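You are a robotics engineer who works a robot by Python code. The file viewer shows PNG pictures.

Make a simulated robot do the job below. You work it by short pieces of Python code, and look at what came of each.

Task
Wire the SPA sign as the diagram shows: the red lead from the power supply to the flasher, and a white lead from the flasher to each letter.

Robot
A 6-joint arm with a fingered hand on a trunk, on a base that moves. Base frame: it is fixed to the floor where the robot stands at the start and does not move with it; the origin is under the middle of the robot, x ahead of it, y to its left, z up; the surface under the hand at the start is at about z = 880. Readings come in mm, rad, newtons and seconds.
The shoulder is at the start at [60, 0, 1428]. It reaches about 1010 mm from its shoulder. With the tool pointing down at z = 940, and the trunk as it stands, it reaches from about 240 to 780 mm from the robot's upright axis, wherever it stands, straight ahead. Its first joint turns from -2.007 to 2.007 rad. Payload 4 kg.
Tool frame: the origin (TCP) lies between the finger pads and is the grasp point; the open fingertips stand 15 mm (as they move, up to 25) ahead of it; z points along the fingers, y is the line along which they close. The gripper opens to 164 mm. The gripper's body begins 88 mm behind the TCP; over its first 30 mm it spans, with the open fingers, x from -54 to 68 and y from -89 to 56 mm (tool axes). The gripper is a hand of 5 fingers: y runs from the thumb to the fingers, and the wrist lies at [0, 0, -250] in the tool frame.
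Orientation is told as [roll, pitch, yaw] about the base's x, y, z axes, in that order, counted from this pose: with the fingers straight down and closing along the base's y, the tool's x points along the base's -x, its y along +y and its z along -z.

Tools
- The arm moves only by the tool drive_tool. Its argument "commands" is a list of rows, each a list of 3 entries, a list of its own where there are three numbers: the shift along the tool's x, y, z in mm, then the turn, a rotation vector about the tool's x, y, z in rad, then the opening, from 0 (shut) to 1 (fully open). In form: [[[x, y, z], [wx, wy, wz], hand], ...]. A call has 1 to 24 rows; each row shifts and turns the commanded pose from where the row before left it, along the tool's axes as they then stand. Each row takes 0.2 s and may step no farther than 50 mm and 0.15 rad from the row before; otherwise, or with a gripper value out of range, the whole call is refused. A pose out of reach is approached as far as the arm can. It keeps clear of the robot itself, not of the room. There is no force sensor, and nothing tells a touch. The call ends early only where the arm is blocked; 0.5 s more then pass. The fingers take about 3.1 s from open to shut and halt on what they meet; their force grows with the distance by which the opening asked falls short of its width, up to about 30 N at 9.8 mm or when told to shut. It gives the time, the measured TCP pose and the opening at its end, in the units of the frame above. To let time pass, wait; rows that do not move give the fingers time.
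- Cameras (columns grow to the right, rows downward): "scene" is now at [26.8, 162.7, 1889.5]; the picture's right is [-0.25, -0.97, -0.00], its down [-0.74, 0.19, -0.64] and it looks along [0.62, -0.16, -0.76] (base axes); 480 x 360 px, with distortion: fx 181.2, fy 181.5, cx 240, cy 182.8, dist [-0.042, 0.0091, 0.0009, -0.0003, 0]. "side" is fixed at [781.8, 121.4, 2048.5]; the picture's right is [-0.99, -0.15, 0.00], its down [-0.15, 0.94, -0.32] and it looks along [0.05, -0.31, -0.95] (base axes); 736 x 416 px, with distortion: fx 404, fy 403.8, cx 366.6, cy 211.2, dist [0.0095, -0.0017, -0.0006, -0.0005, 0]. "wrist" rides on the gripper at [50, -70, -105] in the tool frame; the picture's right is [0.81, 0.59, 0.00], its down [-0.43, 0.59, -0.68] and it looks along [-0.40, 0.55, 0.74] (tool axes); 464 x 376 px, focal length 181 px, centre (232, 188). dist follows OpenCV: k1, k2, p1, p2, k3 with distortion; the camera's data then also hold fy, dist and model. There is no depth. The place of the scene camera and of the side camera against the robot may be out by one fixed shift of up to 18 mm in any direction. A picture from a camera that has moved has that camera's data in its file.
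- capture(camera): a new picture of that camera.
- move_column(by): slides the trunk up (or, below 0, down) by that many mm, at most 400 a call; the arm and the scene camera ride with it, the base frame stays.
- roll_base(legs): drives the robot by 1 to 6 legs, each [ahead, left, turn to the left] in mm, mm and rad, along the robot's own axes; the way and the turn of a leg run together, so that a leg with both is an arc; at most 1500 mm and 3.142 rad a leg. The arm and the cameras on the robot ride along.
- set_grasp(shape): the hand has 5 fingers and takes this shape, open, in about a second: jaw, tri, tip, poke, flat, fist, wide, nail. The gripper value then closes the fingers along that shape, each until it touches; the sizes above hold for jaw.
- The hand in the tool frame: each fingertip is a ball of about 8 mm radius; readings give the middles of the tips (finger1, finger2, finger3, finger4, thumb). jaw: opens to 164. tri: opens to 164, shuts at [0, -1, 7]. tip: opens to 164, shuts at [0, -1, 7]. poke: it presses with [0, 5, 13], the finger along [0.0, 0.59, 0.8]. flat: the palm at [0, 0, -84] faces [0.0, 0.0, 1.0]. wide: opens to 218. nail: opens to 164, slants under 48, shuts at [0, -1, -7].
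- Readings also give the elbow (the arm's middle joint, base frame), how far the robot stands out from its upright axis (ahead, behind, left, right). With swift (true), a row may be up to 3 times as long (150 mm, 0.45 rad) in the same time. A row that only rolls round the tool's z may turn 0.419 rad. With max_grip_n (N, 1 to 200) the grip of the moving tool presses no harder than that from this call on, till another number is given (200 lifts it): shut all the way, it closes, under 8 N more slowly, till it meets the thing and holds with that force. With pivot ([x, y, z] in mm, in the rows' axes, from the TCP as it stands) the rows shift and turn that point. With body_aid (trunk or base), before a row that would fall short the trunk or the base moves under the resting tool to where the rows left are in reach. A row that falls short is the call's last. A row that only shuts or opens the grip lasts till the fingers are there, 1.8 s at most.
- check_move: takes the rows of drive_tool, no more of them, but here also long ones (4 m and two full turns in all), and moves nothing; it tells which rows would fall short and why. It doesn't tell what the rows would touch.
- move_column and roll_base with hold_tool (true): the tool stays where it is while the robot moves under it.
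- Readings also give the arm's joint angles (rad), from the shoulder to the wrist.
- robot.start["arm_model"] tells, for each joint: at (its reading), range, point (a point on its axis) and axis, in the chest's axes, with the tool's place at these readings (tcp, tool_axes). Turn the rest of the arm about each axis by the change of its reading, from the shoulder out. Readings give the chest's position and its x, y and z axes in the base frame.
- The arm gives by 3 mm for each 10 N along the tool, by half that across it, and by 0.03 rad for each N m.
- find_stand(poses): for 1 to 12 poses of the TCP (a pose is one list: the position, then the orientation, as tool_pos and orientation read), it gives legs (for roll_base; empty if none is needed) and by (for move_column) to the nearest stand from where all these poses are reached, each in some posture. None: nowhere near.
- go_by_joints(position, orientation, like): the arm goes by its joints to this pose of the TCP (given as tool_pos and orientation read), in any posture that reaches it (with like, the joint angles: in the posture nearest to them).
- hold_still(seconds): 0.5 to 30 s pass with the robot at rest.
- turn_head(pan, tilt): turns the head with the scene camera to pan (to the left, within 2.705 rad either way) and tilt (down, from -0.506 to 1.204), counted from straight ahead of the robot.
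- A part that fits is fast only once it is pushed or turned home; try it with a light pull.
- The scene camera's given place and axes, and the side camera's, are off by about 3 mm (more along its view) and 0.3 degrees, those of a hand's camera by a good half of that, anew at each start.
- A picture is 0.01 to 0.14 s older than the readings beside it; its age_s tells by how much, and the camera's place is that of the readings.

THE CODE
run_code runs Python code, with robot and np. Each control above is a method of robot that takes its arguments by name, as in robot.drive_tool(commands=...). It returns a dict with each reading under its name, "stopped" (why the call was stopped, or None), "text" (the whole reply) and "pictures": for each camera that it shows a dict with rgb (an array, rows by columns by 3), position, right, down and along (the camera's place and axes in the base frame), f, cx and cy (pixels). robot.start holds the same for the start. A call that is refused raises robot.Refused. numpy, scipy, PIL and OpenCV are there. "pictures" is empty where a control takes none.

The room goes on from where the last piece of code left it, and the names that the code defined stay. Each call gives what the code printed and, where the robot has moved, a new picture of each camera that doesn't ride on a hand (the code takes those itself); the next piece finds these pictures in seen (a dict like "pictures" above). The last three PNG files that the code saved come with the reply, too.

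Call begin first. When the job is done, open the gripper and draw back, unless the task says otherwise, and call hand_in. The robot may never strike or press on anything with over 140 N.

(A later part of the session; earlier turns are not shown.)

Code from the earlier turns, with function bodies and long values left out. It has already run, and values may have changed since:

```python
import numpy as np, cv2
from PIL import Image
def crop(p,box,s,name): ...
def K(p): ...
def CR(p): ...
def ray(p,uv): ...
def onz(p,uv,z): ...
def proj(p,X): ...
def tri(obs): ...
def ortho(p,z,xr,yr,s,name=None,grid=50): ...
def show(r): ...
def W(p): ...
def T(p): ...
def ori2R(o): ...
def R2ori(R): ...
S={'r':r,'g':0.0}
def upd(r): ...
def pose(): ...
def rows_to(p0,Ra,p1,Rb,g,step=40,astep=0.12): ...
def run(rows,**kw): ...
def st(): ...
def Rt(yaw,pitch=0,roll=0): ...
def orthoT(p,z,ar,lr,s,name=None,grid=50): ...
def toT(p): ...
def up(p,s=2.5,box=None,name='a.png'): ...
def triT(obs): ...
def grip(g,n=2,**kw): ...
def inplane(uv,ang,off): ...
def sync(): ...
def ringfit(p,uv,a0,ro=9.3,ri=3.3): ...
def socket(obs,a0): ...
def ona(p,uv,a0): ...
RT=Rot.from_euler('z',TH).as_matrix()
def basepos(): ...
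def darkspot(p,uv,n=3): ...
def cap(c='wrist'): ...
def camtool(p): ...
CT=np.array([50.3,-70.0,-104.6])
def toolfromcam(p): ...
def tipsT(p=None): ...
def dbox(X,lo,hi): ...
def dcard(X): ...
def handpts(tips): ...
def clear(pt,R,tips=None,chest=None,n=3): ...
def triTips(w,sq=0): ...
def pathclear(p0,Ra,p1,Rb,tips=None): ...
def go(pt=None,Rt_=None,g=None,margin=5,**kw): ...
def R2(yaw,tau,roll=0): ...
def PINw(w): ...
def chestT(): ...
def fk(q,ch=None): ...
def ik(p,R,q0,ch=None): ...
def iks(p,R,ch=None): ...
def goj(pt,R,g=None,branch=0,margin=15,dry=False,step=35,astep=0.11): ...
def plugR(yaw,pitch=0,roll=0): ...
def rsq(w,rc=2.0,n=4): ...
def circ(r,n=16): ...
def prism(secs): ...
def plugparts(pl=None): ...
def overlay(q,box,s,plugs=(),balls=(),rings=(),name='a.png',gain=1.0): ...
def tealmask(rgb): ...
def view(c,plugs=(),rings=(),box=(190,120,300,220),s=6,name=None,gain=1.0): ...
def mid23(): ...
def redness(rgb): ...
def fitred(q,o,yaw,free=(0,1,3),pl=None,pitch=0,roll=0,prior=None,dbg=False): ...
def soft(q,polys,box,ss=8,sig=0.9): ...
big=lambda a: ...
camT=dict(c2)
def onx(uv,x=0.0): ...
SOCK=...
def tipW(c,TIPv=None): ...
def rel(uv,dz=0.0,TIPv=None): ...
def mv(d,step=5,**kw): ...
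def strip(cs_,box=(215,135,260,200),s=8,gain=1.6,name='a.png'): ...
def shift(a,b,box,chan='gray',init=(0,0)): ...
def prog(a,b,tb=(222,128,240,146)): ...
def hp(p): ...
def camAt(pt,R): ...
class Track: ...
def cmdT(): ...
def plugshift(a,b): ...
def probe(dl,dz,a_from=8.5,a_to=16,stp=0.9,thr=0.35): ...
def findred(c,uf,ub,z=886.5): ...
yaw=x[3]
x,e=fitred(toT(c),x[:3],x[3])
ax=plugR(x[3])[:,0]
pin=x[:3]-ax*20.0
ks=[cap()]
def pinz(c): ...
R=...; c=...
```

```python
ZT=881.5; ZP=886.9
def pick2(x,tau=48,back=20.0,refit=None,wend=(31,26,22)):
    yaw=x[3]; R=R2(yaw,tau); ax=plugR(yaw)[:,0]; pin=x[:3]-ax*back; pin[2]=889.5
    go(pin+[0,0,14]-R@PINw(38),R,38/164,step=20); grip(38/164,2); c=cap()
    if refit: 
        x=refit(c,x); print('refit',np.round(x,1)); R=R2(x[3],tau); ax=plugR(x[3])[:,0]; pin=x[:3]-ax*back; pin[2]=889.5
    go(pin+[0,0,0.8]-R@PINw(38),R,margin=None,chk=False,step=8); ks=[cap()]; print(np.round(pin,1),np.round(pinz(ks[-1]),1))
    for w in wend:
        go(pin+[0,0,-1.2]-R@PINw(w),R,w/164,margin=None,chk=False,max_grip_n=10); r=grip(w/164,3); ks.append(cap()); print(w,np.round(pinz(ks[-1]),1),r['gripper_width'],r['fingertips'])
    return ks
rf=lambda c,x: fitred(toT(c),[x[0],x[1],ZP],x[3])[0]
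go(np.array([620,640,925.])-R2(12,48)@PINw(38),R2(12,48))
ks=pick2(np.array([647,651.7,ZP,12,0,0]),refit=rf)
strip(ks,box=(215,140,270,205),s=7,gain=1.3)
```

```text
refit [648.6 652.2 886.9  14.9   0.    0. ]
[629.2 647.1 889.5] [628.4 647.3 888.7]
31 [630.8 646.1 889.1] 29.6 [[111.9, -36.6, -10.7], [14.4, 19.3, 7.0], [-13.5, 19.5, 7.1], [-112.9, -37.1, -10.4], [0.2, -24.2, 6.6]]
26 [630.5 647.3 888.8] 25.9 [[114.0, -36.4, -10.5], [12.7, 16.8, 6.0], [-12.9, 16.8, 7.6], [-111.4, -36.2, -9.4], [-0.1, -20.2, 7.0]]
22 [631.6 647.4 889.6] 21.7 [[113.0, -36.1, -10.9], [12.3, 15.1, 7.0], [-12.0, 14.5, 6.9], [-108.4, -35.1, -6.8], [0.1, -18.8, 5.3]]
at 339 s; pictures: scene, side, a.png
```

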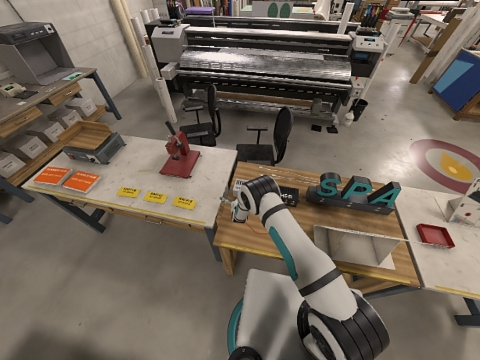

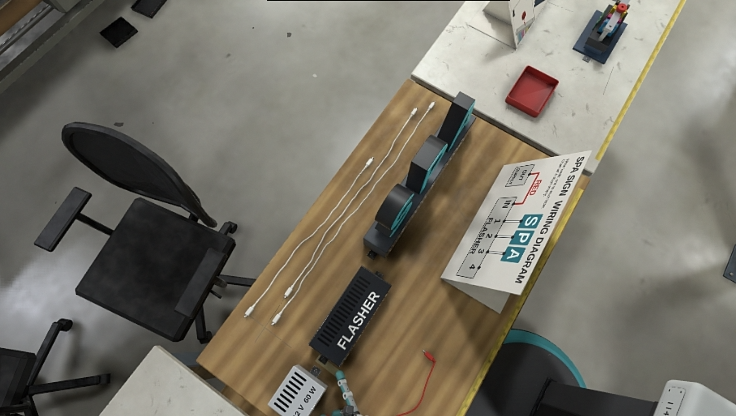

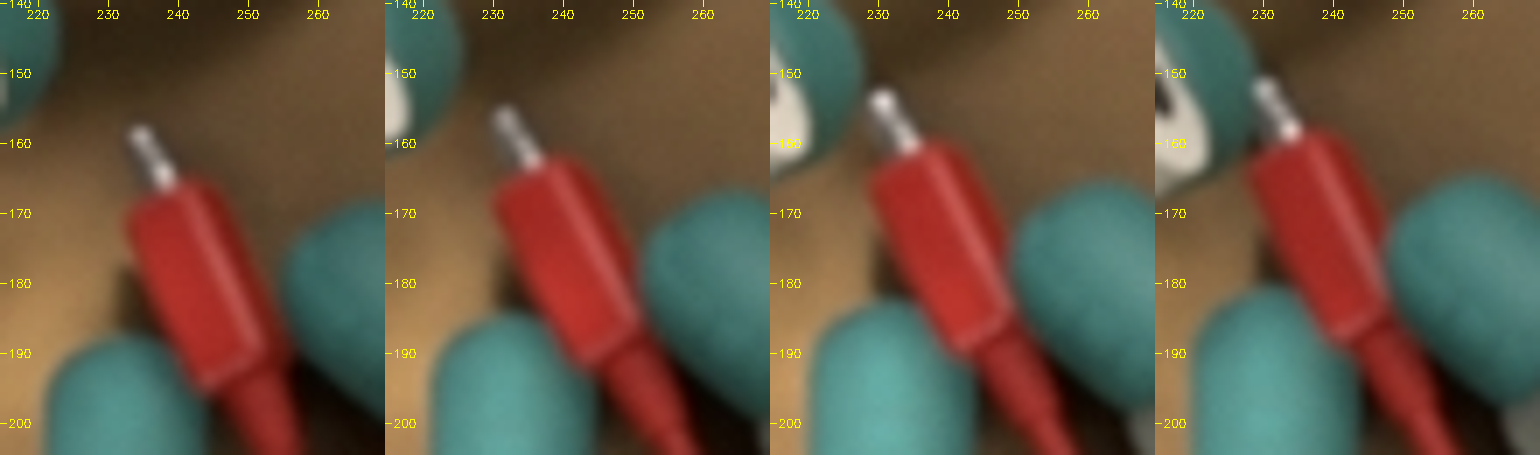

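```python
k_tab=ks[-1]
r=grip(19/164,3); mv([-20,0,10],step=8); ks=[cap()]; print(S['r']['gripper_width'],S['r']['fingertips'])
for w in (16,13,10):
    r=grip(w/164,3,max_grip_n=30); print(w,r['gripper_width'],r['fingertips'])
    r=upd(robot.hold_still(seconds=2.5)); print('  ',r['gripper_width'],r['fingertips']); ks.append(cap())
strip(ks,box=(210,135,270,205),s=6.5,gain=1.3)
```

```text
19.4 [[112.9, -36.5, -11.1], [12.1, 16.8, 8.1], [-12.6, 17.4, 7.2], [-113.3, -36.5, -10.6], [0.2, -17.1, 6.2]]
16 17.2 [[99.2, -31.9, -0.4], [12.2, 7.9, 5.5], [-12.2, 8.2, 5.7], [-99.0, -31.5, 0.8], [-0.1, -7.3, 2.0]]
   15.8 [[112.3, -36.5, -10.5], [11.3, 12.7, 7.1], [-11.0, 12.5, 7.1], [-113.4, -36.9, -11.2], [0.1, -16.5, 6.2]]
13 15.0 [[99.1, -32.0, 0.1], [10.9, 6.1, 4.3], [-11.3, 6.3, 4.6], [-101.2, -33.0, -1.1], [-0.2, -5.7, 0.6]]
   13.7 [[112.1, -36.9, -11.4], [10.7, 11.5, 6.9], [-10.1, 12.8, 7.1], [-111.9, -35.9, -9.6], [0.5, -14.9, 6.5]]
10 13.4 [[100.6, -32.3, -1.2], [12.7, 7.4, 5.5], [-11.9, 7.2, 4.2], [-99.2, -32.1, 0.2], [-1.0, -7.8, 2.4]]
   11.8 [[89.6, -29.1, 5.2], [12.7, 7.4, 5.5], [-11.9, 7.2, 4.2], [-88.7, -29.0, 5.1], [0.0, -5.0, 1.8]]
at 352 s; pictures: scene, side, a.png
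```

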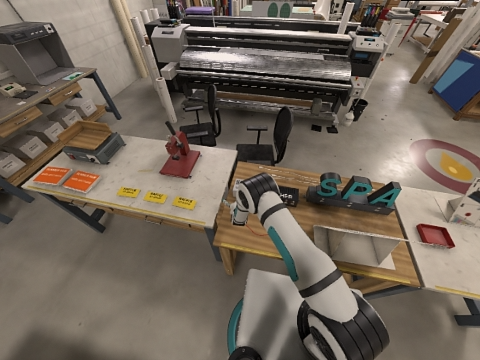

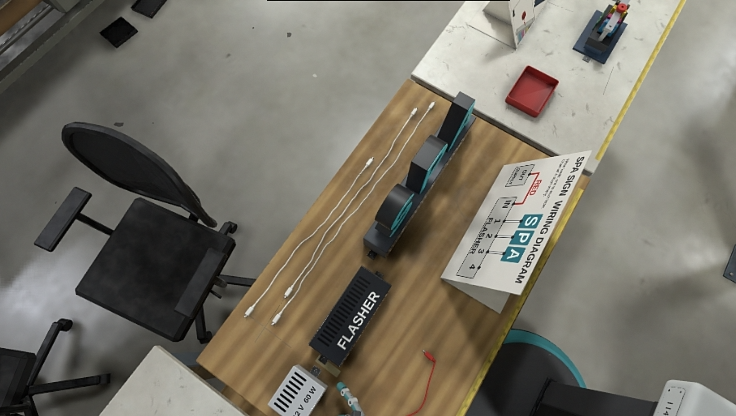

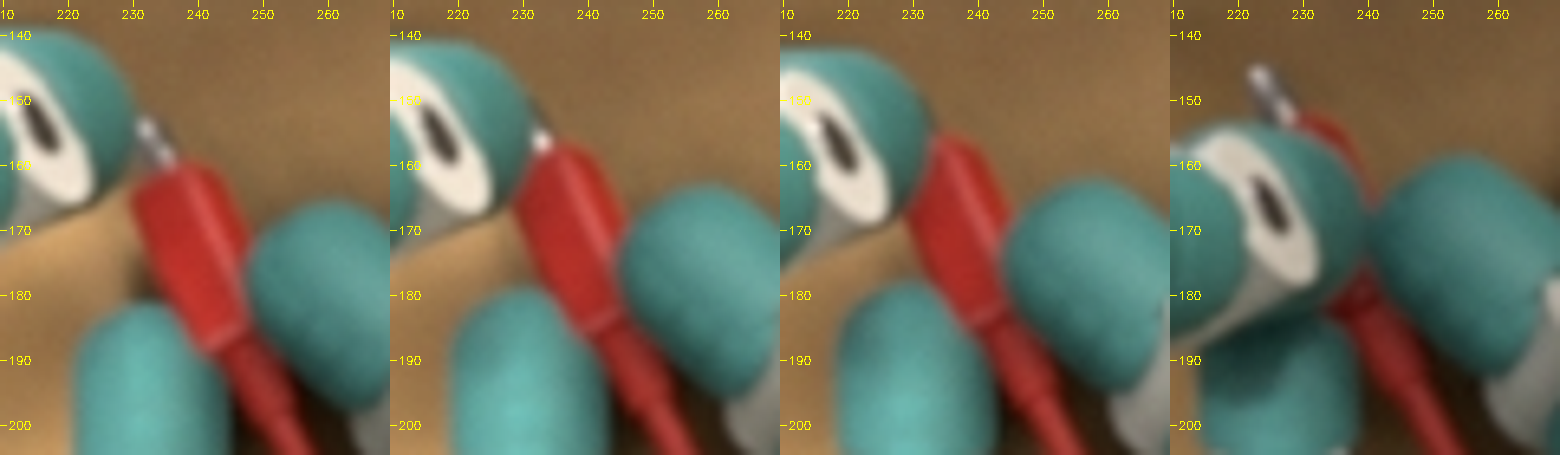

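```python
xt,e=fitred(toT(k_tab),[650,653,ZP],15); tp,tR=toolfromcam(k_tab); Rp=plugR(*xt[3:]); print(np.round(xt,1))
for nm_,s_ in (('tip',10.5),('front',0),('rear',-25)):
    X=xt[:3]+Rp[:,0]*s_; print(nm_,np.round(tR.T@(W(X)-tp),1),np.round(proj(toT(k_tab),X),1))
r=upd(robot.hold_still(seconds=2)); print(r['gripper_width'],r['fingertips']); c=cap()
Image.fromarray(np.hstack([up(k,13,(215,138,262,205),None) for k in (k_tab,c)])).save('a.png')
A,B=onx((222.7,145.2)),onx((239.7,181)); d=A-B; print(np.round(A,1),np.round(B,1),np.linalg.norm(d),np.degrees(np.arctan2(d[2],-d[1])))
```

```text
[651.8 652.6 886.9  16.2   0.    0. ]
tip [-0.1 -4.6 32.7] [229.3 150.8]
front [ 0.2  2.5 24.9] [234.3 161.3]
rear [ 0.8 19.1  6.3] [246.8 187.3]
13.5 [[89.6, -29.1, 5.2], [12.5, 6.1, 5.0], [-11.4, 5.9, 4.6], [-88.7, -29.0, 5.1], [0.2, -4.5, 1.8]]
[  0.  -13.7  29.2] [0.  9.9 6. ] 33.03828490026 44.48741383044725
at 354 s; pictures: scene, side, a.png
```

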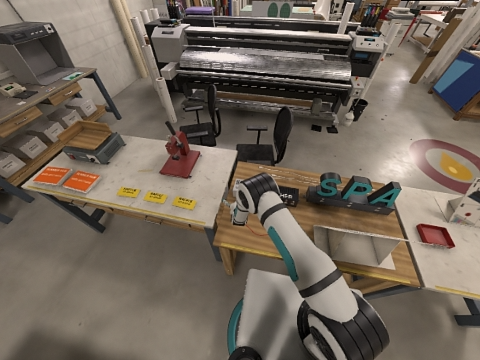

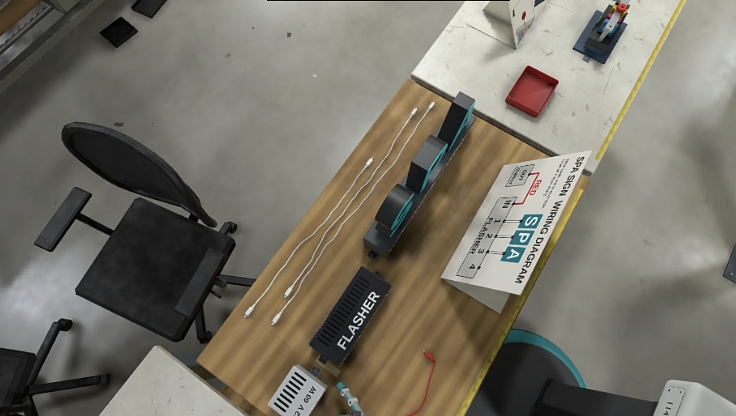

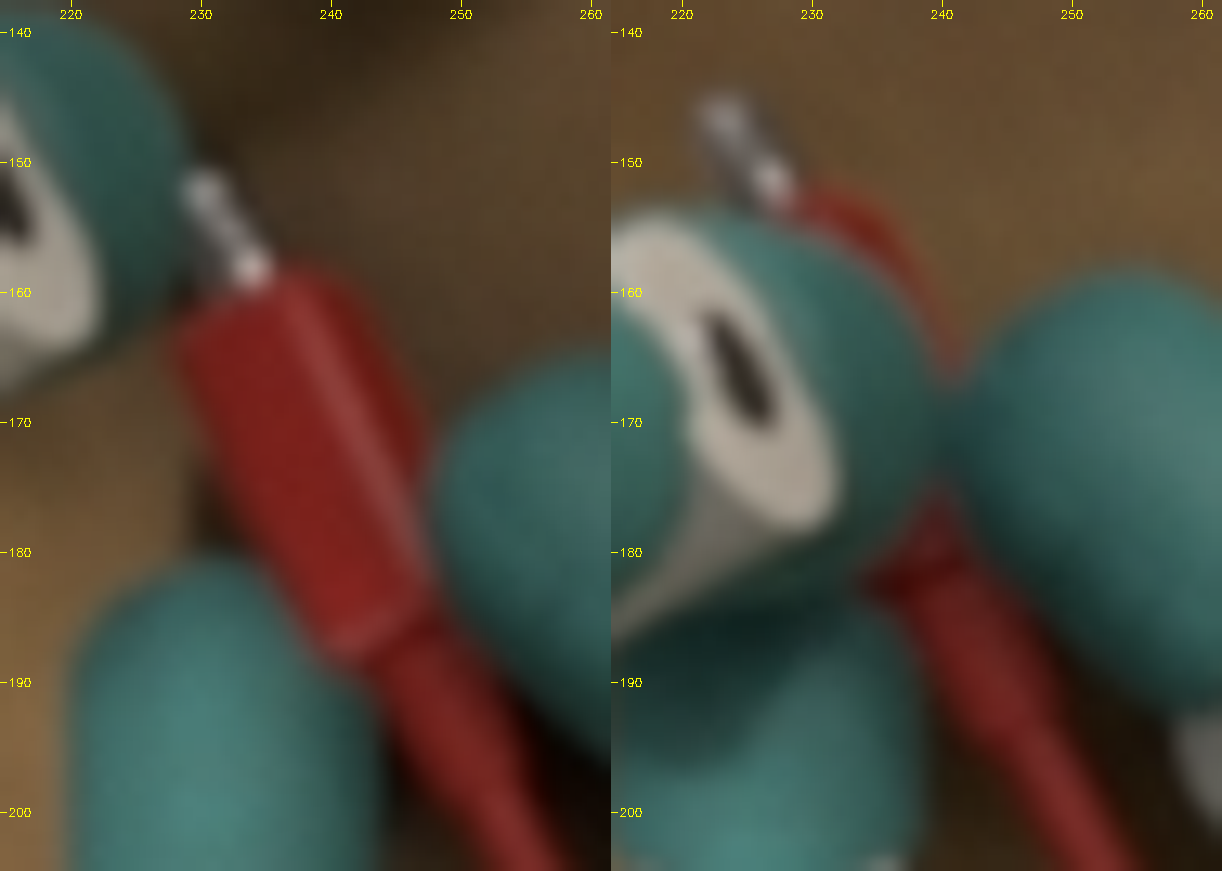

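```python
TIP=np.array([0,-13.4,29.7]); R=R2(0,48)
print(clear(SOCK['OUT']+[10,0,0]-R@TIP,R))
go(SOCK['OUT']+[-35,0,1]-R@TIP,R,step=10)
go(SOCK['OUT']+[-12,-1,-0.3]-R@TIP,R,step=8); upd(robot.hold_still(seconds=0.5)); m0=cap(); print(tipW(m0),m0['tips'].tolist())
view(m0,rings=[SOCK['OUT']],box=(200,118,260,200),s=12,name='a.png',gain=1.4)
```

```text
[(8.7, 'supply', 'T'), (19.7, 'flasher', 'f1tip'), (27.7, 'table', 'f2')]
[675.9 640.8 915.3] [[89.6, -29.1, 5.2], [12.1, 6.9, 4.8], [-12.1, 7.5, 5.3], [-88.7, -29.0, 5.1], [0.1, -6.5, 3.1]]
at 357 s; pictures: scene, side, a.png
```

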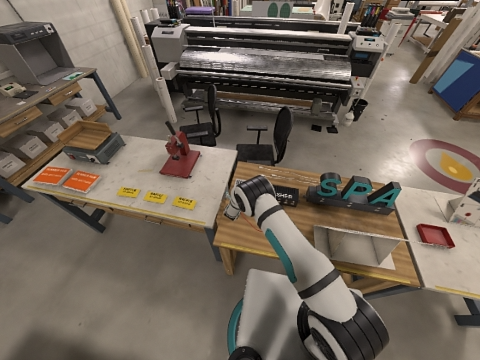

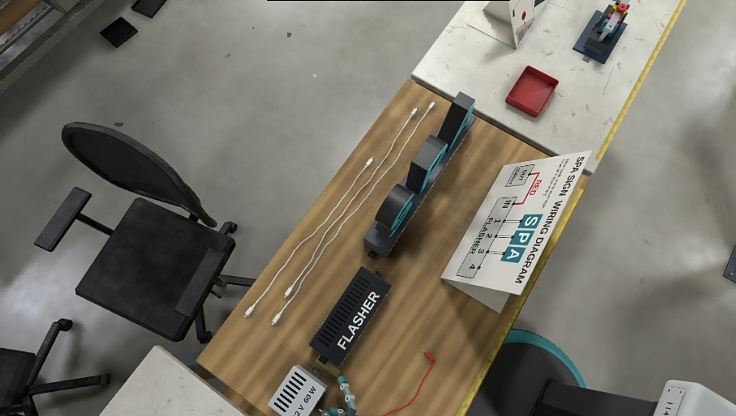

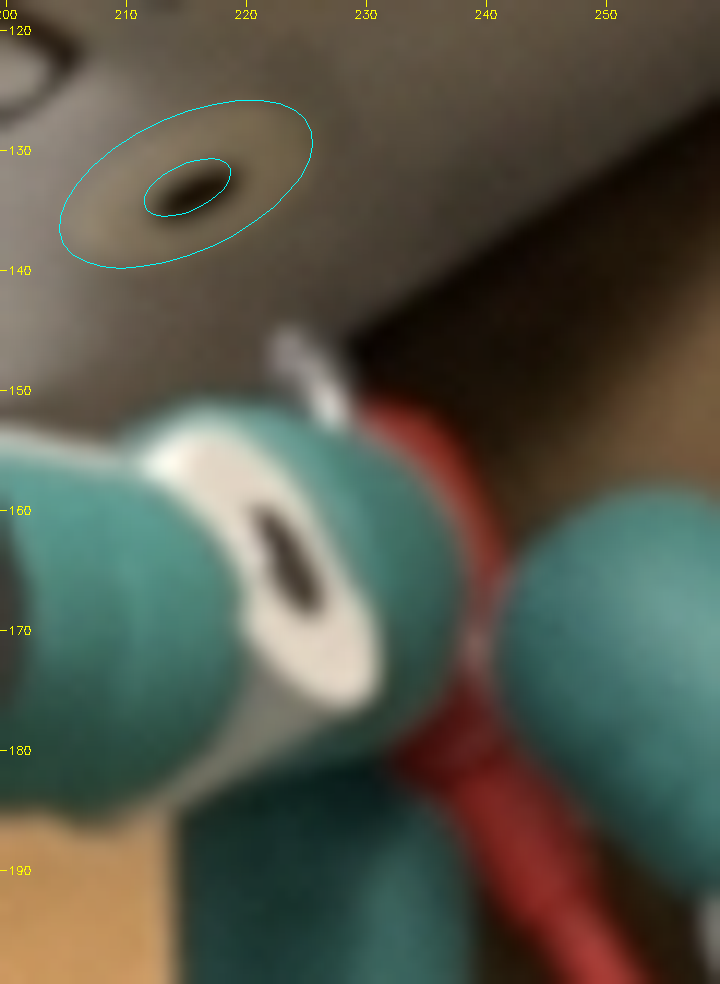

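```python
r=grip(0.0,3,max_grip_n=10); ms=[m0]
for i in range(3):
    r=upd(robot.hold_still(seconds=1.5)); print(r['gripper_width'],r['fingertips']); ms.append(cap())
strip(ms,box=(205,125,255,200),s=8,gain=1.4)
```

```text
12.5 [[89.6, -29.1, 5.2], [11.8, 6.3, 5.0], [-11.7, 5.5, 4.6], [-88.7, -29.0, 5.1], [0.2, -3.9, 1.5]]
12.5 [[89.6, -29.1, 5.2], [11.8, 6.3, 5.0], [-11.7, 5.5, 4.6], [-88.7, -29.0, 5.1], [0.2, -3.9, 1.5]]
12.5 [[89.6, -29.1, 5.2], [11.8, 6.3, 5.0], [-11.7, 5.5, 4.6], [-88.7, -29.0, 5.1], [0.2, -3.9, 1.5]]
at 363 s; pictures: scene, side, a.png
```

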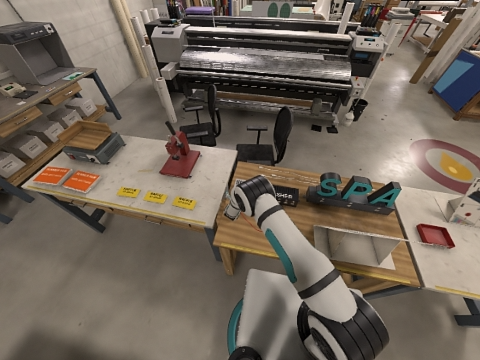

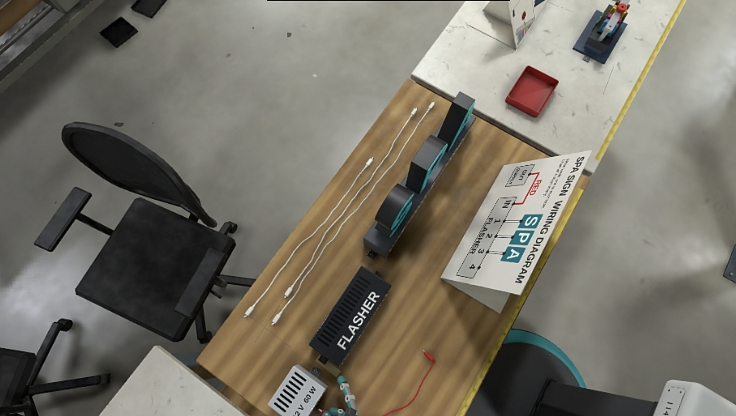

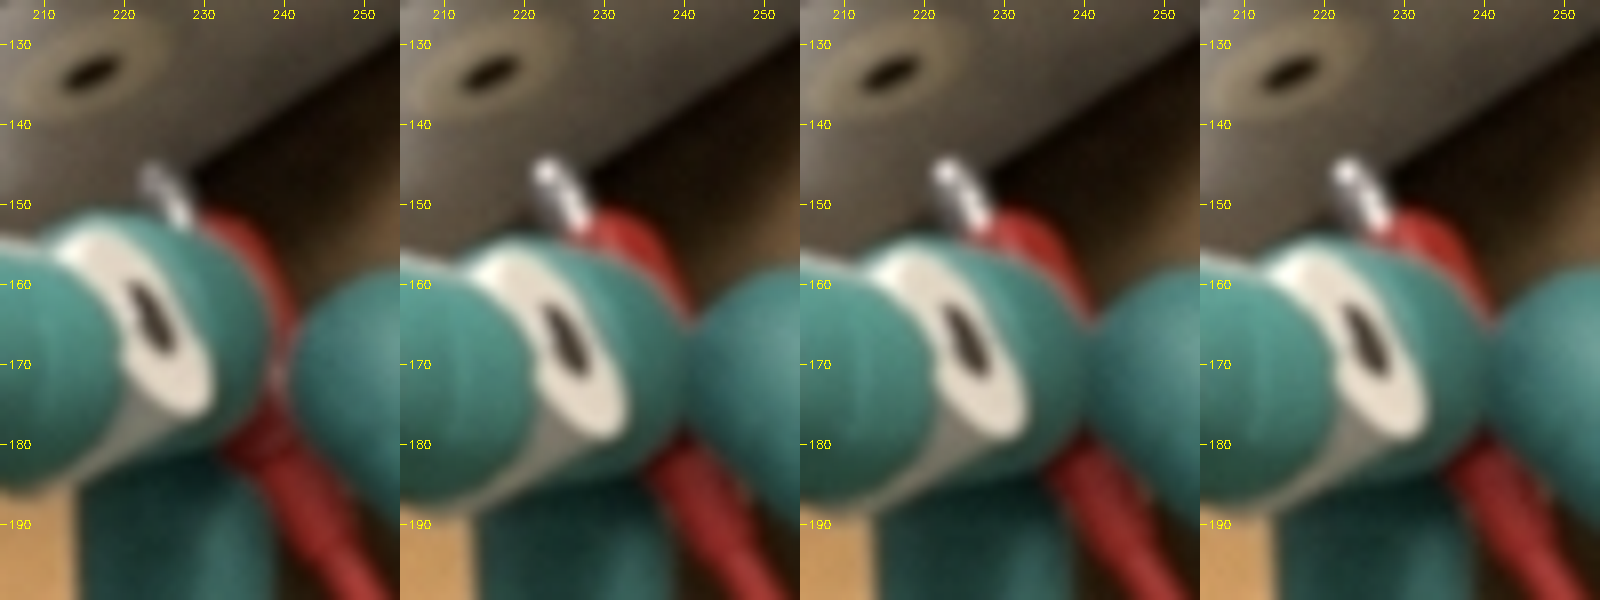

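```python
def setTIP(uv,guess):
    d=ray(camT,np.array(uv,float)); return CT+d*((guess-CT)@d)
m0=ms[-1]; TIP=setTIP((222.4,145.0),TIP); print(TIP)
h=darkspot(m0,(215.7,133.7),3); print(h,rel(h),rel(h,1.5),rel(h,-1.5))
pt,Rm=cmdT(); trk=Track(m0,pt,Rm,688,(582,703))
def hole_in_tracker(uv,p,a0): 
    q=camAt(p,Rm); d=ray(q,np.array(uv,float)); o=q['position']; return o+d*((a0-o[0])/d[0])
H=hole_in_tracker(h,pt,688); print('hole',H,'tip',pt+Rm@TIP)
def pshift(a,b,box=(236,182,256,202)): return shift(a,b,box,'red')
e=rel(h); mv([e[0]-4,e[1]-7.5,0]); g0=cap(); gs=[g0]
for i in range(9):
    mv([0.8,0,0]); c=cap(); gs.append(c); p,_=cmdT(); t=trk(c,p); ps=pshift(g0,c); pf=shift(g0,c,(227,147,242,160),'red')
    print(np.round(p+Rm@TIP,1),np.round(t+Rm@TIP,2),ps,pf)
    if pf[1]>0.35: break
strip([gs[0],gs[-3],gs[-2],gs[-1]],box=(205,130,245,170),s=10,gain=1.6)
```

```text
[ -0.29158334 -13.74759399  29.73574131]
[216.03740146 133.87995784] [11.6  1.1  0. ] [10.8  0.6  1.5] [12.4  1.7 -1.5]
hole [688.         644.18103615 915.1034232 ] tip [675.75914675 642.59158334 916.23439707]
[684.2 636.2 916.2] [683.77 636.39 915.82] [0.06 0.14] [0.13 0.11]
[685.  636.2 916.2] [684.57 636.37 915.92] [0.07 0.17] [0.32 0.35]
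[685.8 636.2 916.2] [684.91 636.22 916.52] [0.07 0.16] [0.46 0.42]
at 365 s; pictures: scene, side, a.png
```

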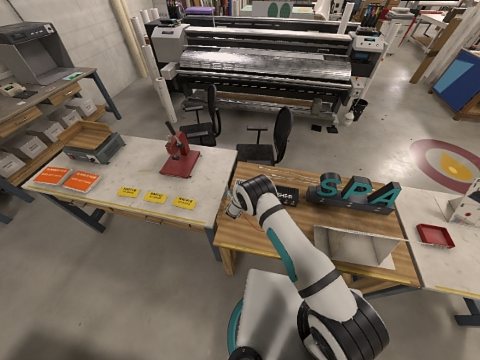

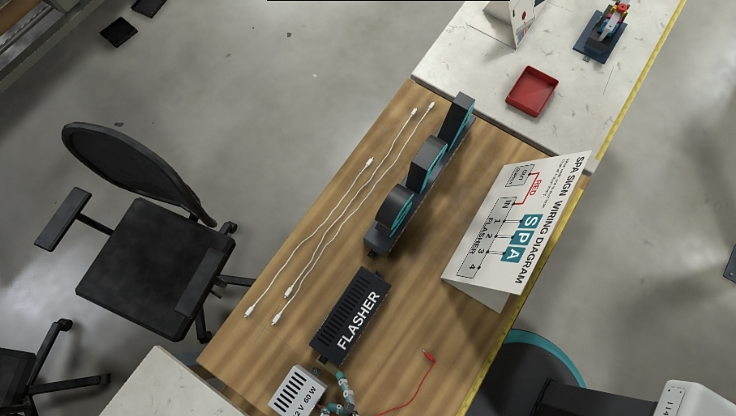

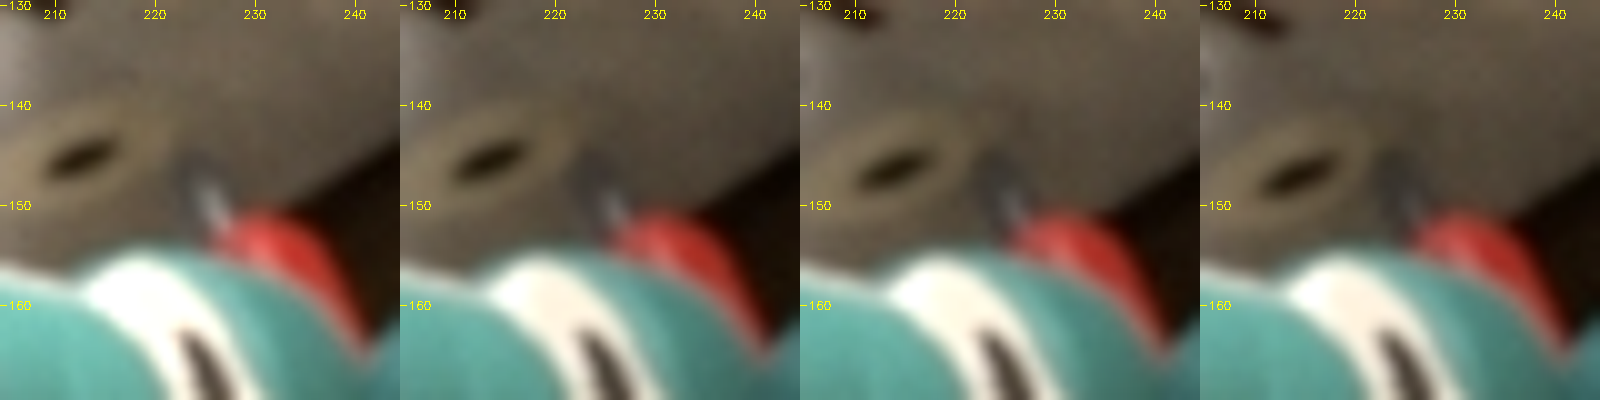

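```python
for i in range(7):
    mv([0.8,0,0]); c=cap(); gs.append(c); p,_=cmdT(); t=trk(c,p); ps=pshift(g0,c); pf=shift(g0,c,(229,149,242,160),'red')
    print(np.round(p+Rm@TIP,1),np.round(t+Rm@TIP,2),ps,pf)
    if ps[1]>0.55: break
strip(gs[-4:],box=(205,130,245,170),s=10,gain=1.8)
```

```text
[686.6 636.2 916.2] [686.25 636.17 915.89] [0.07 0.2 ] [1.07 0.96]
[687.4 636.2 916.2] [686.17 636.16 915.95] [0.06 0.15] [0.94 0.93]
[688.2 636.2 916.2] [687.1  636.2  916.22] [0.05 0.09] [1.32 1.23]
[689.  636.2 916.2] [687.54 636.29 915.48] [0.08 0.16] [1.32 1.35]
[689.8 636.2 916.2] [687.81 635.57 916.41] [0.19 0.21] [1.52 1.68]
[690.6 636.2 916.2] [688.19 635.96 915.95] [0.13 0.24] [1.59 1.77]
[691.4 636.2 916.2] [688.35 635.4  916.43] [0.29 0.34] [1.43 1.78]
at 368 s; pictures: scene, side, a.png
```

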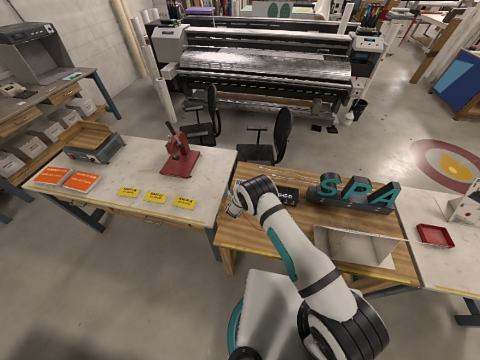

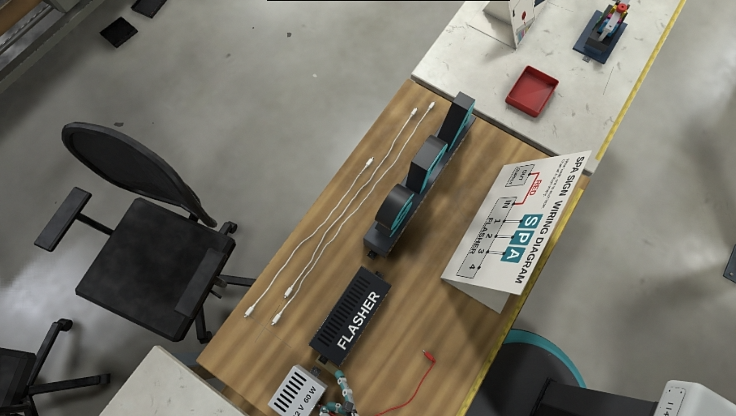

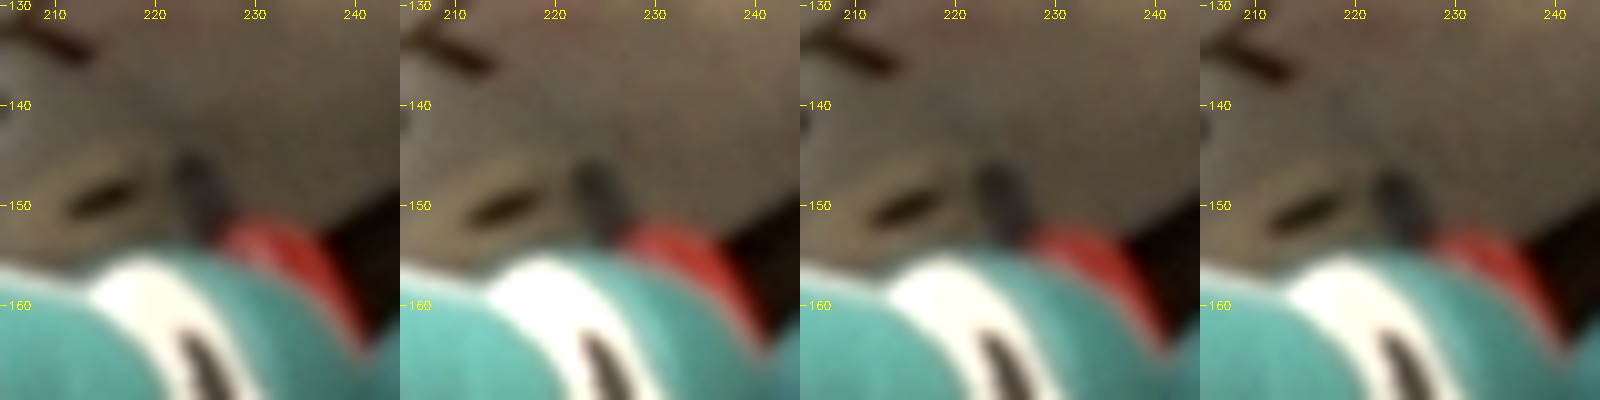

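```python
c=gs[-2]; t=trk(c,cmdT()[0]); Hh=hole_in_tracker((215.2,150.3),t,687.5); Tp=hole_in_tracker((223.0,146.1),t,687.5); print(Hh,Tp,t+Rm@TIP)
tgt=t+Rm@TIP+(Hh-Tp)*[0,1,0.5]; print('aim',tgt)
mv([-8,0,0]); p,_=cmdT(); mv(np.array([683.5,tgt[1],tgt[2]])-(p+Rm@TIP)); g0=cap(); t=trk(g0,cmdT()[0]); e=tgt-(t+Rm@TIP); print(e); mv([1.5,0.7*e[1],0.7*e[2]])
gs=[cap()]
for i in range(8):
    mv([1.2,0,0]); c=cap(); gs.append(c); p,_=cmdT(); t=trk(c,p); ps=pshift(g0,c)
    print(np.round(p+Rm@TIP,1),np.round(t+Rm@TIP,2),ps)
    if (p-t)[0]>3.5 or ps[1]>1: break
strip([gs[0],gs[2],gs[-3],gs[-1]],box=(205,130,245,170),s=10,gain=1.8)
```

```text
[687.5        643.565947   916.62447914] [687.5        636.23269648 915.02658235] [688.18195559 635.96402819 915.95523916]
aim [688.18195559 643.29727871 916.75418755]
[ 5.517705   -0.61959077  0.43881039]
[686.2 642.9 917.1] [685.57 643.32 916.69] [0.03 0.09]
[687.4 642.9 917.1] [686.66 643.12 916.62] [0.05 0.13]
[688.6 642.9 917.1] [686.83 643.2  917.18] [0.04 0.06]
[689.8 642.9 917.1] [687.74 643.27 916.68] [0.2  0.15]
[691.  642.9 917.1] [689.09 643.57 917.34] [-0.    0.01]
[692.2 642.9 917.1] [689.59 643.5  916.84] [0.11 0.08]
[693.4 642.9 917.1] [690.57 642.77 916.17] [0.45 0.2 ]
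[694.6 642.9 917.1] [691.4  642.96 916.35] [0.45 0.26]
at 375 s; pictures: scene, side, a.png
```

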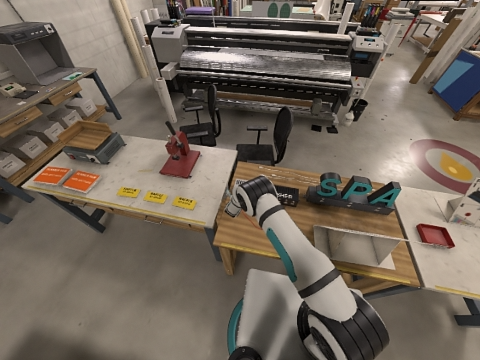

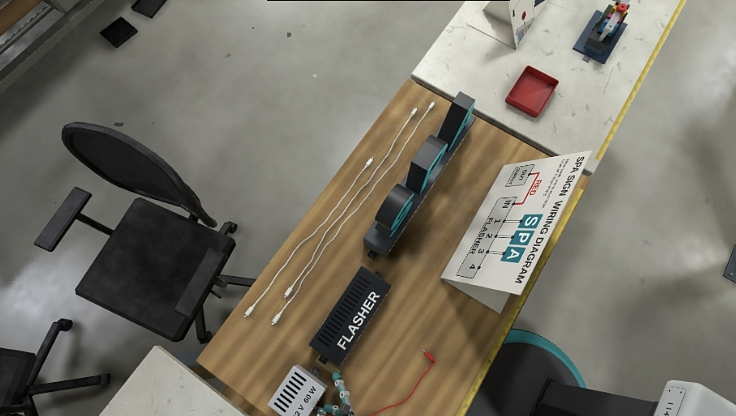

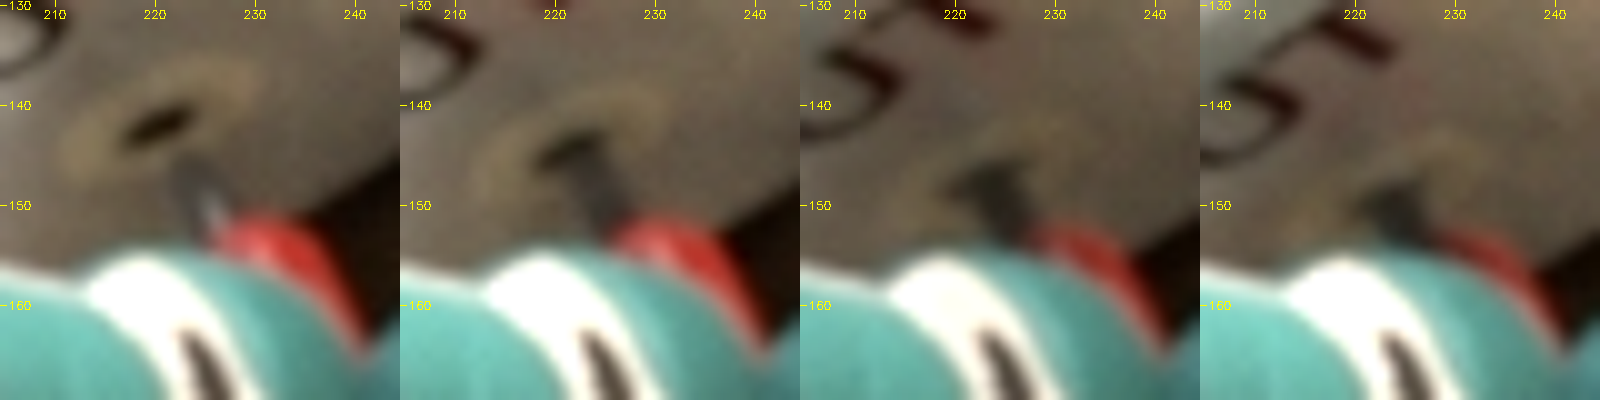

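```python
for i in range(10):
    mv([1.2,0,0]); c=cap(); gs.append(c); p,_=cmdT(); t=trk(c,p-[2.5,0,0]); ps=pshift(g0,c)
    print(np.round(p+Rm@TIP,1),np.round(t+Rm@TIP,2),ps,tipW(c))
    if (p-t)[0]>6 or ps[1]>1.5: break
strip(gs[-4:],box=(205,130,255,200),s=8,gain=1.8)
```

```text
DEVIATION [-4.2  0.5 -1.4] 0.002 
[695.8 642.9 917.1] [692.1  643.14 916.62] [0.35 0.33] [691.6 642.6 915.6]
DEVIATION [-5.   0.6 -1.7] 0.002 
[697.  642.9 917.1] [692.56 643.27 916.33] [0.38 0.37] [692.  642.7 915.2]
DEVIATION [-3.8 -0.  -1.7] 0.002 
[698.2 642.9 917.1] [693.34 643.6  915.98] [0.45 0.53] [693.5 642.7 915.3]
DEVIATION [-4.9 -0.6 -1. ] 0.002 
[699.4 642.9 917.1] [694.05 643.01 916.72] [0.49 0.46] [694.5 642.3 916.7]
[700.6 642.9 917.1] [698.58 643.36 916.8 ] [1.3  3.02] [700.3 641.6 916.9]
at 377 s; pictures: scene, side, a.png
```

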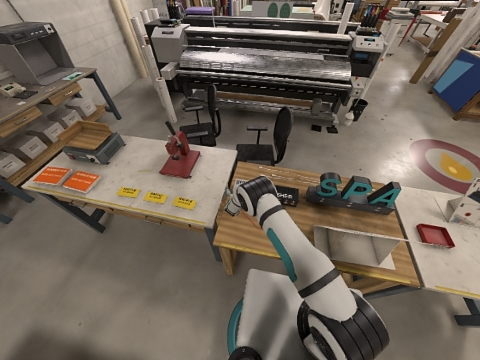

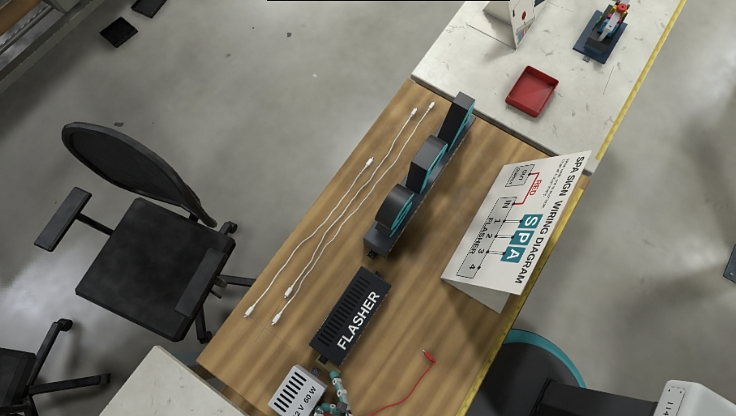

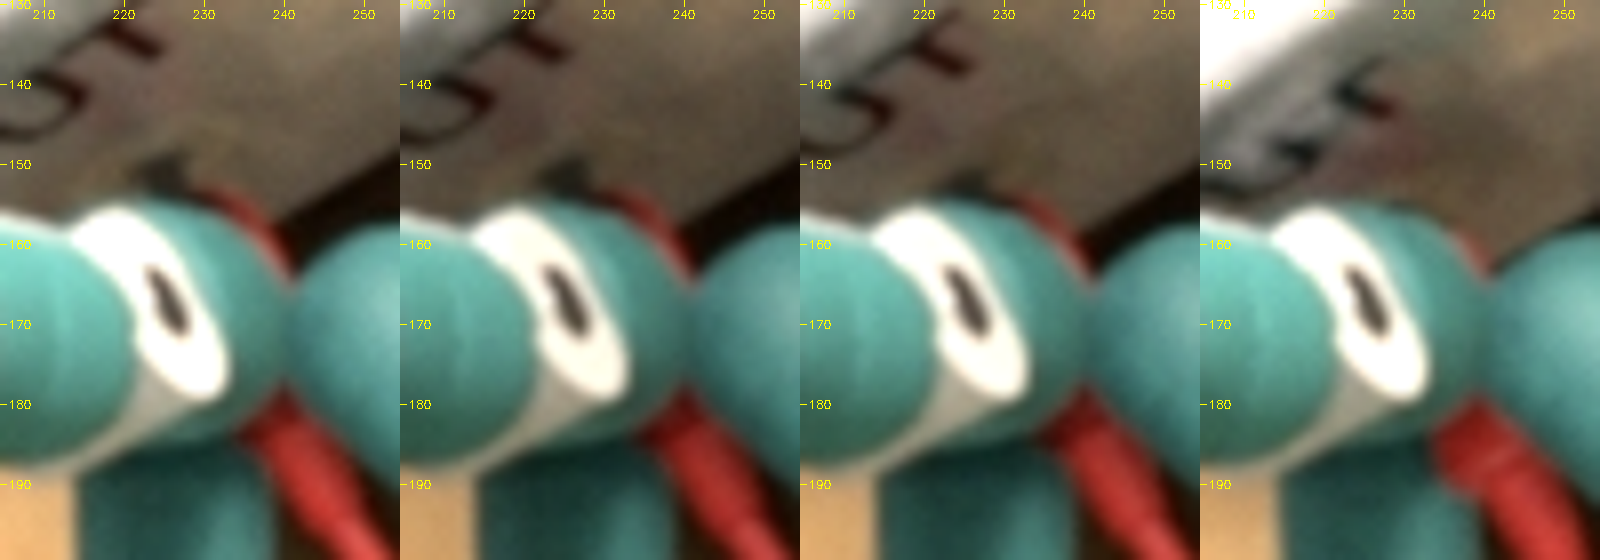

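```python
def rowT(d,g,R=None):
    R=RT.T@S['cR'] if R is None else R
    S['cp']=S['cp']+W(d); S['g']=g
    return [(R.T@np.array(d,float)).tolist(),[0,0,0],float(g)]
rows=[rowT([-2,0,2],30/164),rowT([-3,0,3],30/164),rowT([-4,0,3],30/164),rowT([-3,0,1],30/164),rowT([0,0,0],30/164),rowT([0,0,0],30/164)]
r=run(rows); print(r['gripper_width'],r['fingertips']); n1=cap()
mv([-10,0,15],step=8); n2=cap(); 
mv([-5,-15,10],step=8); n3=cap()
strip([n1,n2,n3],box=(200,125,275,215),s=7,gain=1.6)
```

```text
30.0 [[111.4, -35.4, -10.4], [13.7, 18.3, 6.4], [-13.3, 18.8, 7.1], [-111.4, -36.8, -10.4], [0.2, -21.7, 5.6]]
at 381 s; pictures: scene, side, a.png
```

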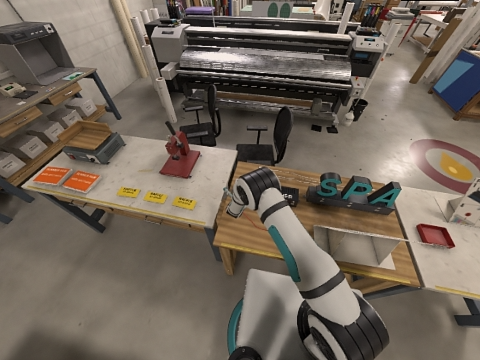

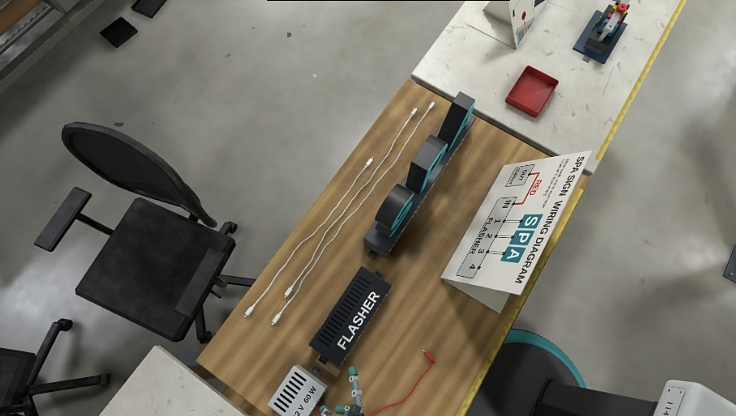

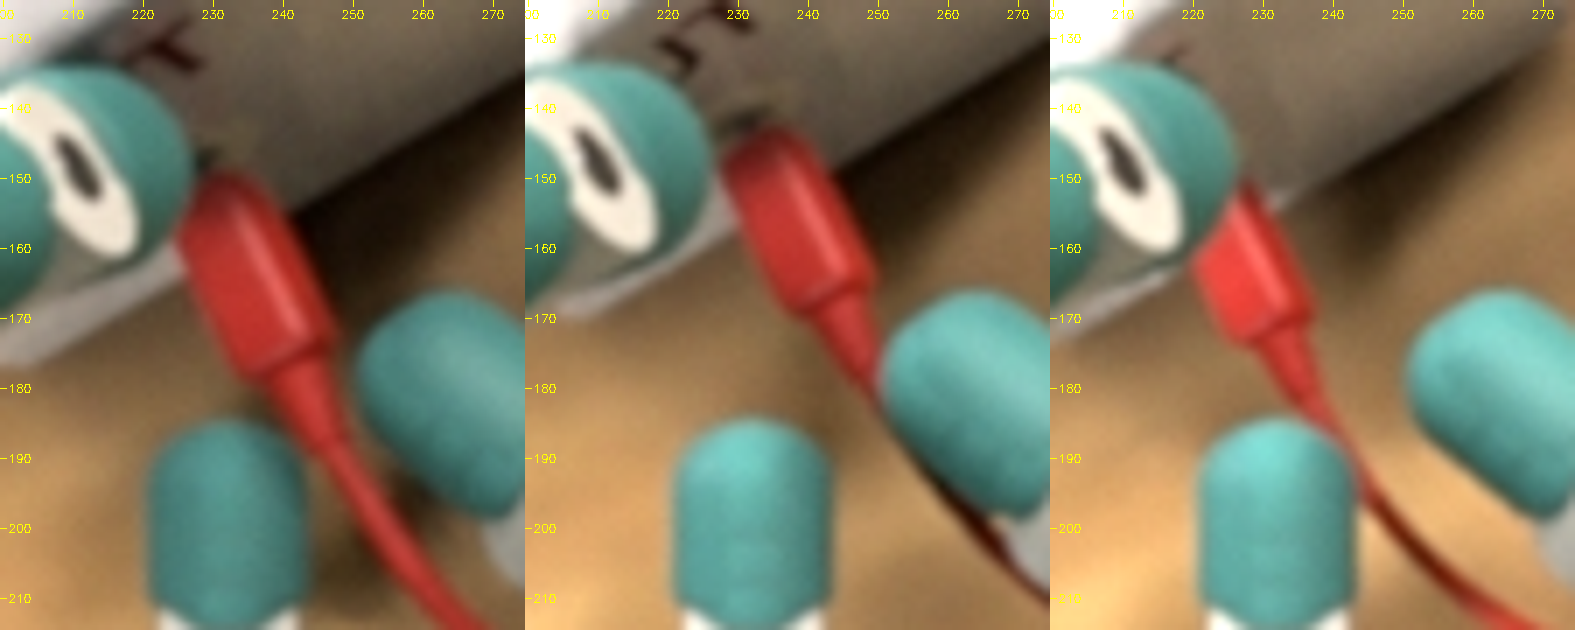

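```python
def gapfit(c,sock,pose_t=None):
    q=toT(c) if pose_t is None else dict(camAt(*pose_t),rgb=c['rgb'])
    x,e=fitred(q,sock+[-4,0,0],0,free=(0,1,3)); return np.round(x,1),round(e,1)
for c in (n1,n2):
    p=T(toolfromcam(c)[0]); t=trk(c,p); print(np.round(t-p,1),gapfit(c,np.array([687.5,643.4,916.0]),(t,Rm)))
def topview(sock,dl=25,zc=1090,tau=30):
    R=R2(0,tau); cam=np.array([sock[0],sock[1]-50+dl,zc]); return cam-R@CT,R
p,R=topview(SOCK['OUT']); print(p,clear(p,R,triTips(60)))
mv([0,0,30],step=10); go(p,R,60/164); grip(60/164,2); v1=cap()
uv=proj(toT(v1),SOCK['OUT']); print(uv); b=(int(uv[0])-30,int(uv[1])-20,int(uv[0])+35,int(uv[1])+45)
up(dict(rgb=np.clip(v1['rgb']*1.5,0,255).astype('u1')),14,b,'a.png');
```

```text
[-0.1  1.  -0. ] (array([682.8, 643.5, 916. ,   2. ,   0. ,   0. ]), 10.9)
[-0.9  0.3 -0. ] (array([682.4, 643.2, 916. ,   1.7,   0. ,   0. ]), 9.3)
[679.17822174 668.6        964.41374276] [(14.3, 'supply', 'Ttip'), (39.0, 'flasher', 'f1tip'), (54.4, 'table', 'f2tip')]
[264.05596121 144.62448067]
at 383 s; pictures: scene, side, a.png
```

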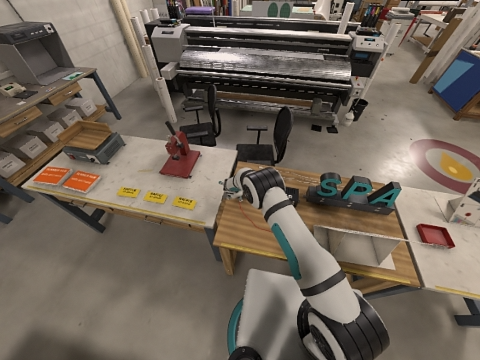

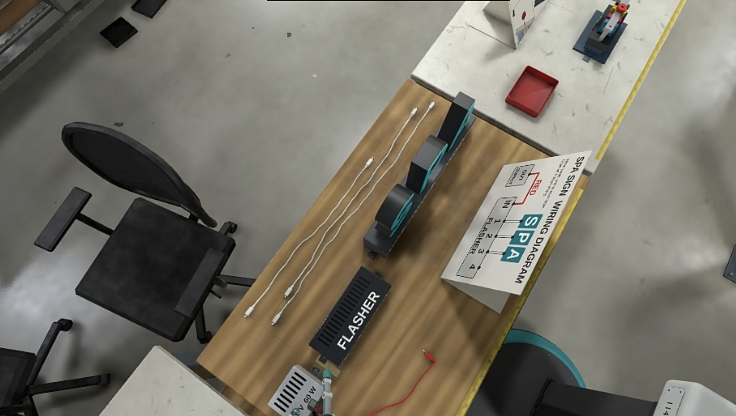

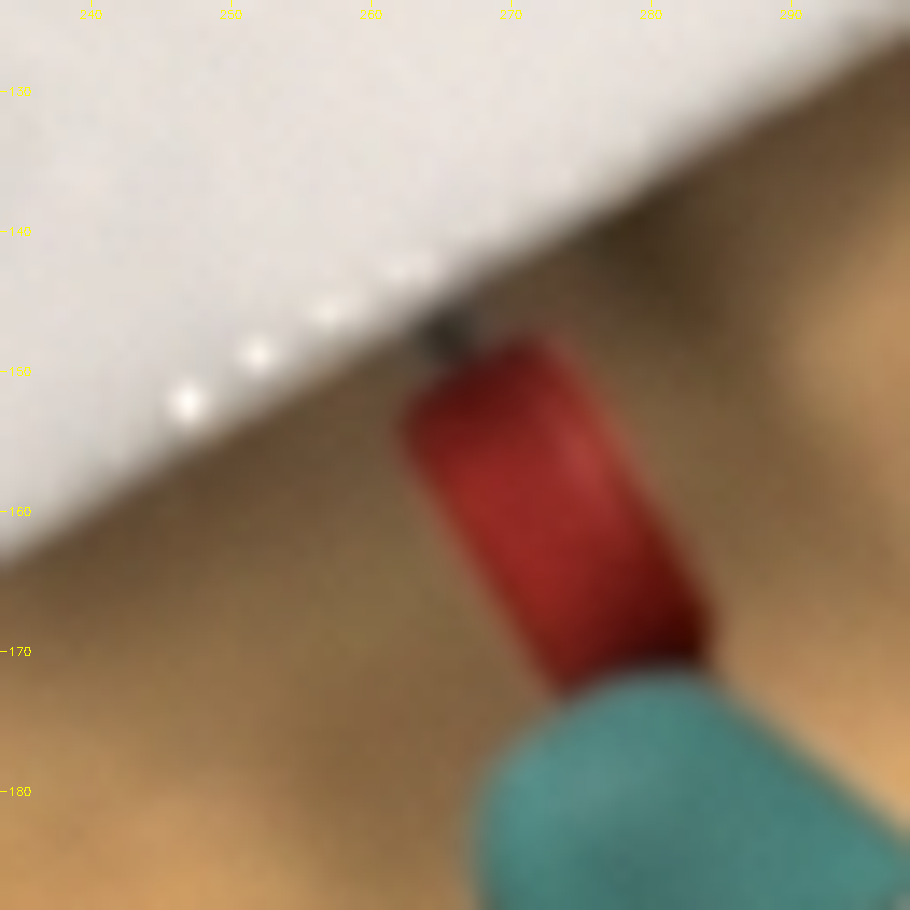

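```python
R=R2(0,48); Rm=R
sk=np.array([687.5,643.3,916.3]); rear=sk[0]-5-25
go(np.array([rear-12,sk[1],sk[2]+55])-R@PINw(32),R,32/164); grip(32/164,2)
go(np.array([rear-12,sk[1],sk[2]+1])-R@PINw(32),R,step=12,margin=2); c=cap(); p,_=cmdT(); t=trk(c,p); print(np.round(t-p,1)); off=t-p; ns=[c]
for w in (22,15):
    go(np.array([rear-10.5,sk[1],sk[2]])-R@PINw(w)-off*[0,1,1],R,w/164,margin=None,chk=False,max_grip_n=10); r=grip(w/164,3); r=upd(robot.hold_still(seconds=1.5)); c=cap(); ns.append(c)
    p,_=cmdT(); t=trk(c,p); print(w,np.round(t+R@(c['tips'][1]+c['tips'][2])/2,1),r['gripper_width'],r['fingertips'])
strip(ns,box=(200,125,275,215),s=7,gain=1.6)
```

```text
[-1.1  1.1 -0.8]
22 [645.7 643.1 917.3] 22.6 [[111.1, -35.8, -9.4], [11.7, 14.5, 5.9], [-12.2, 15.8, 5.5], [-112.9, -36.6, -10.7], [0.1, -18.4, 6.9]]
15 [646.7 643.4 918.1] 15.1 [[111.2, -36.4, -11.1], [9.1, 11.3, 5.4], [-9.5, 11.6, 6.5], [-113.0, -37.3, -11.3], [-0.4, -14.4, 8.1]]
at 393 s; pictures: scene, side, a.png
```

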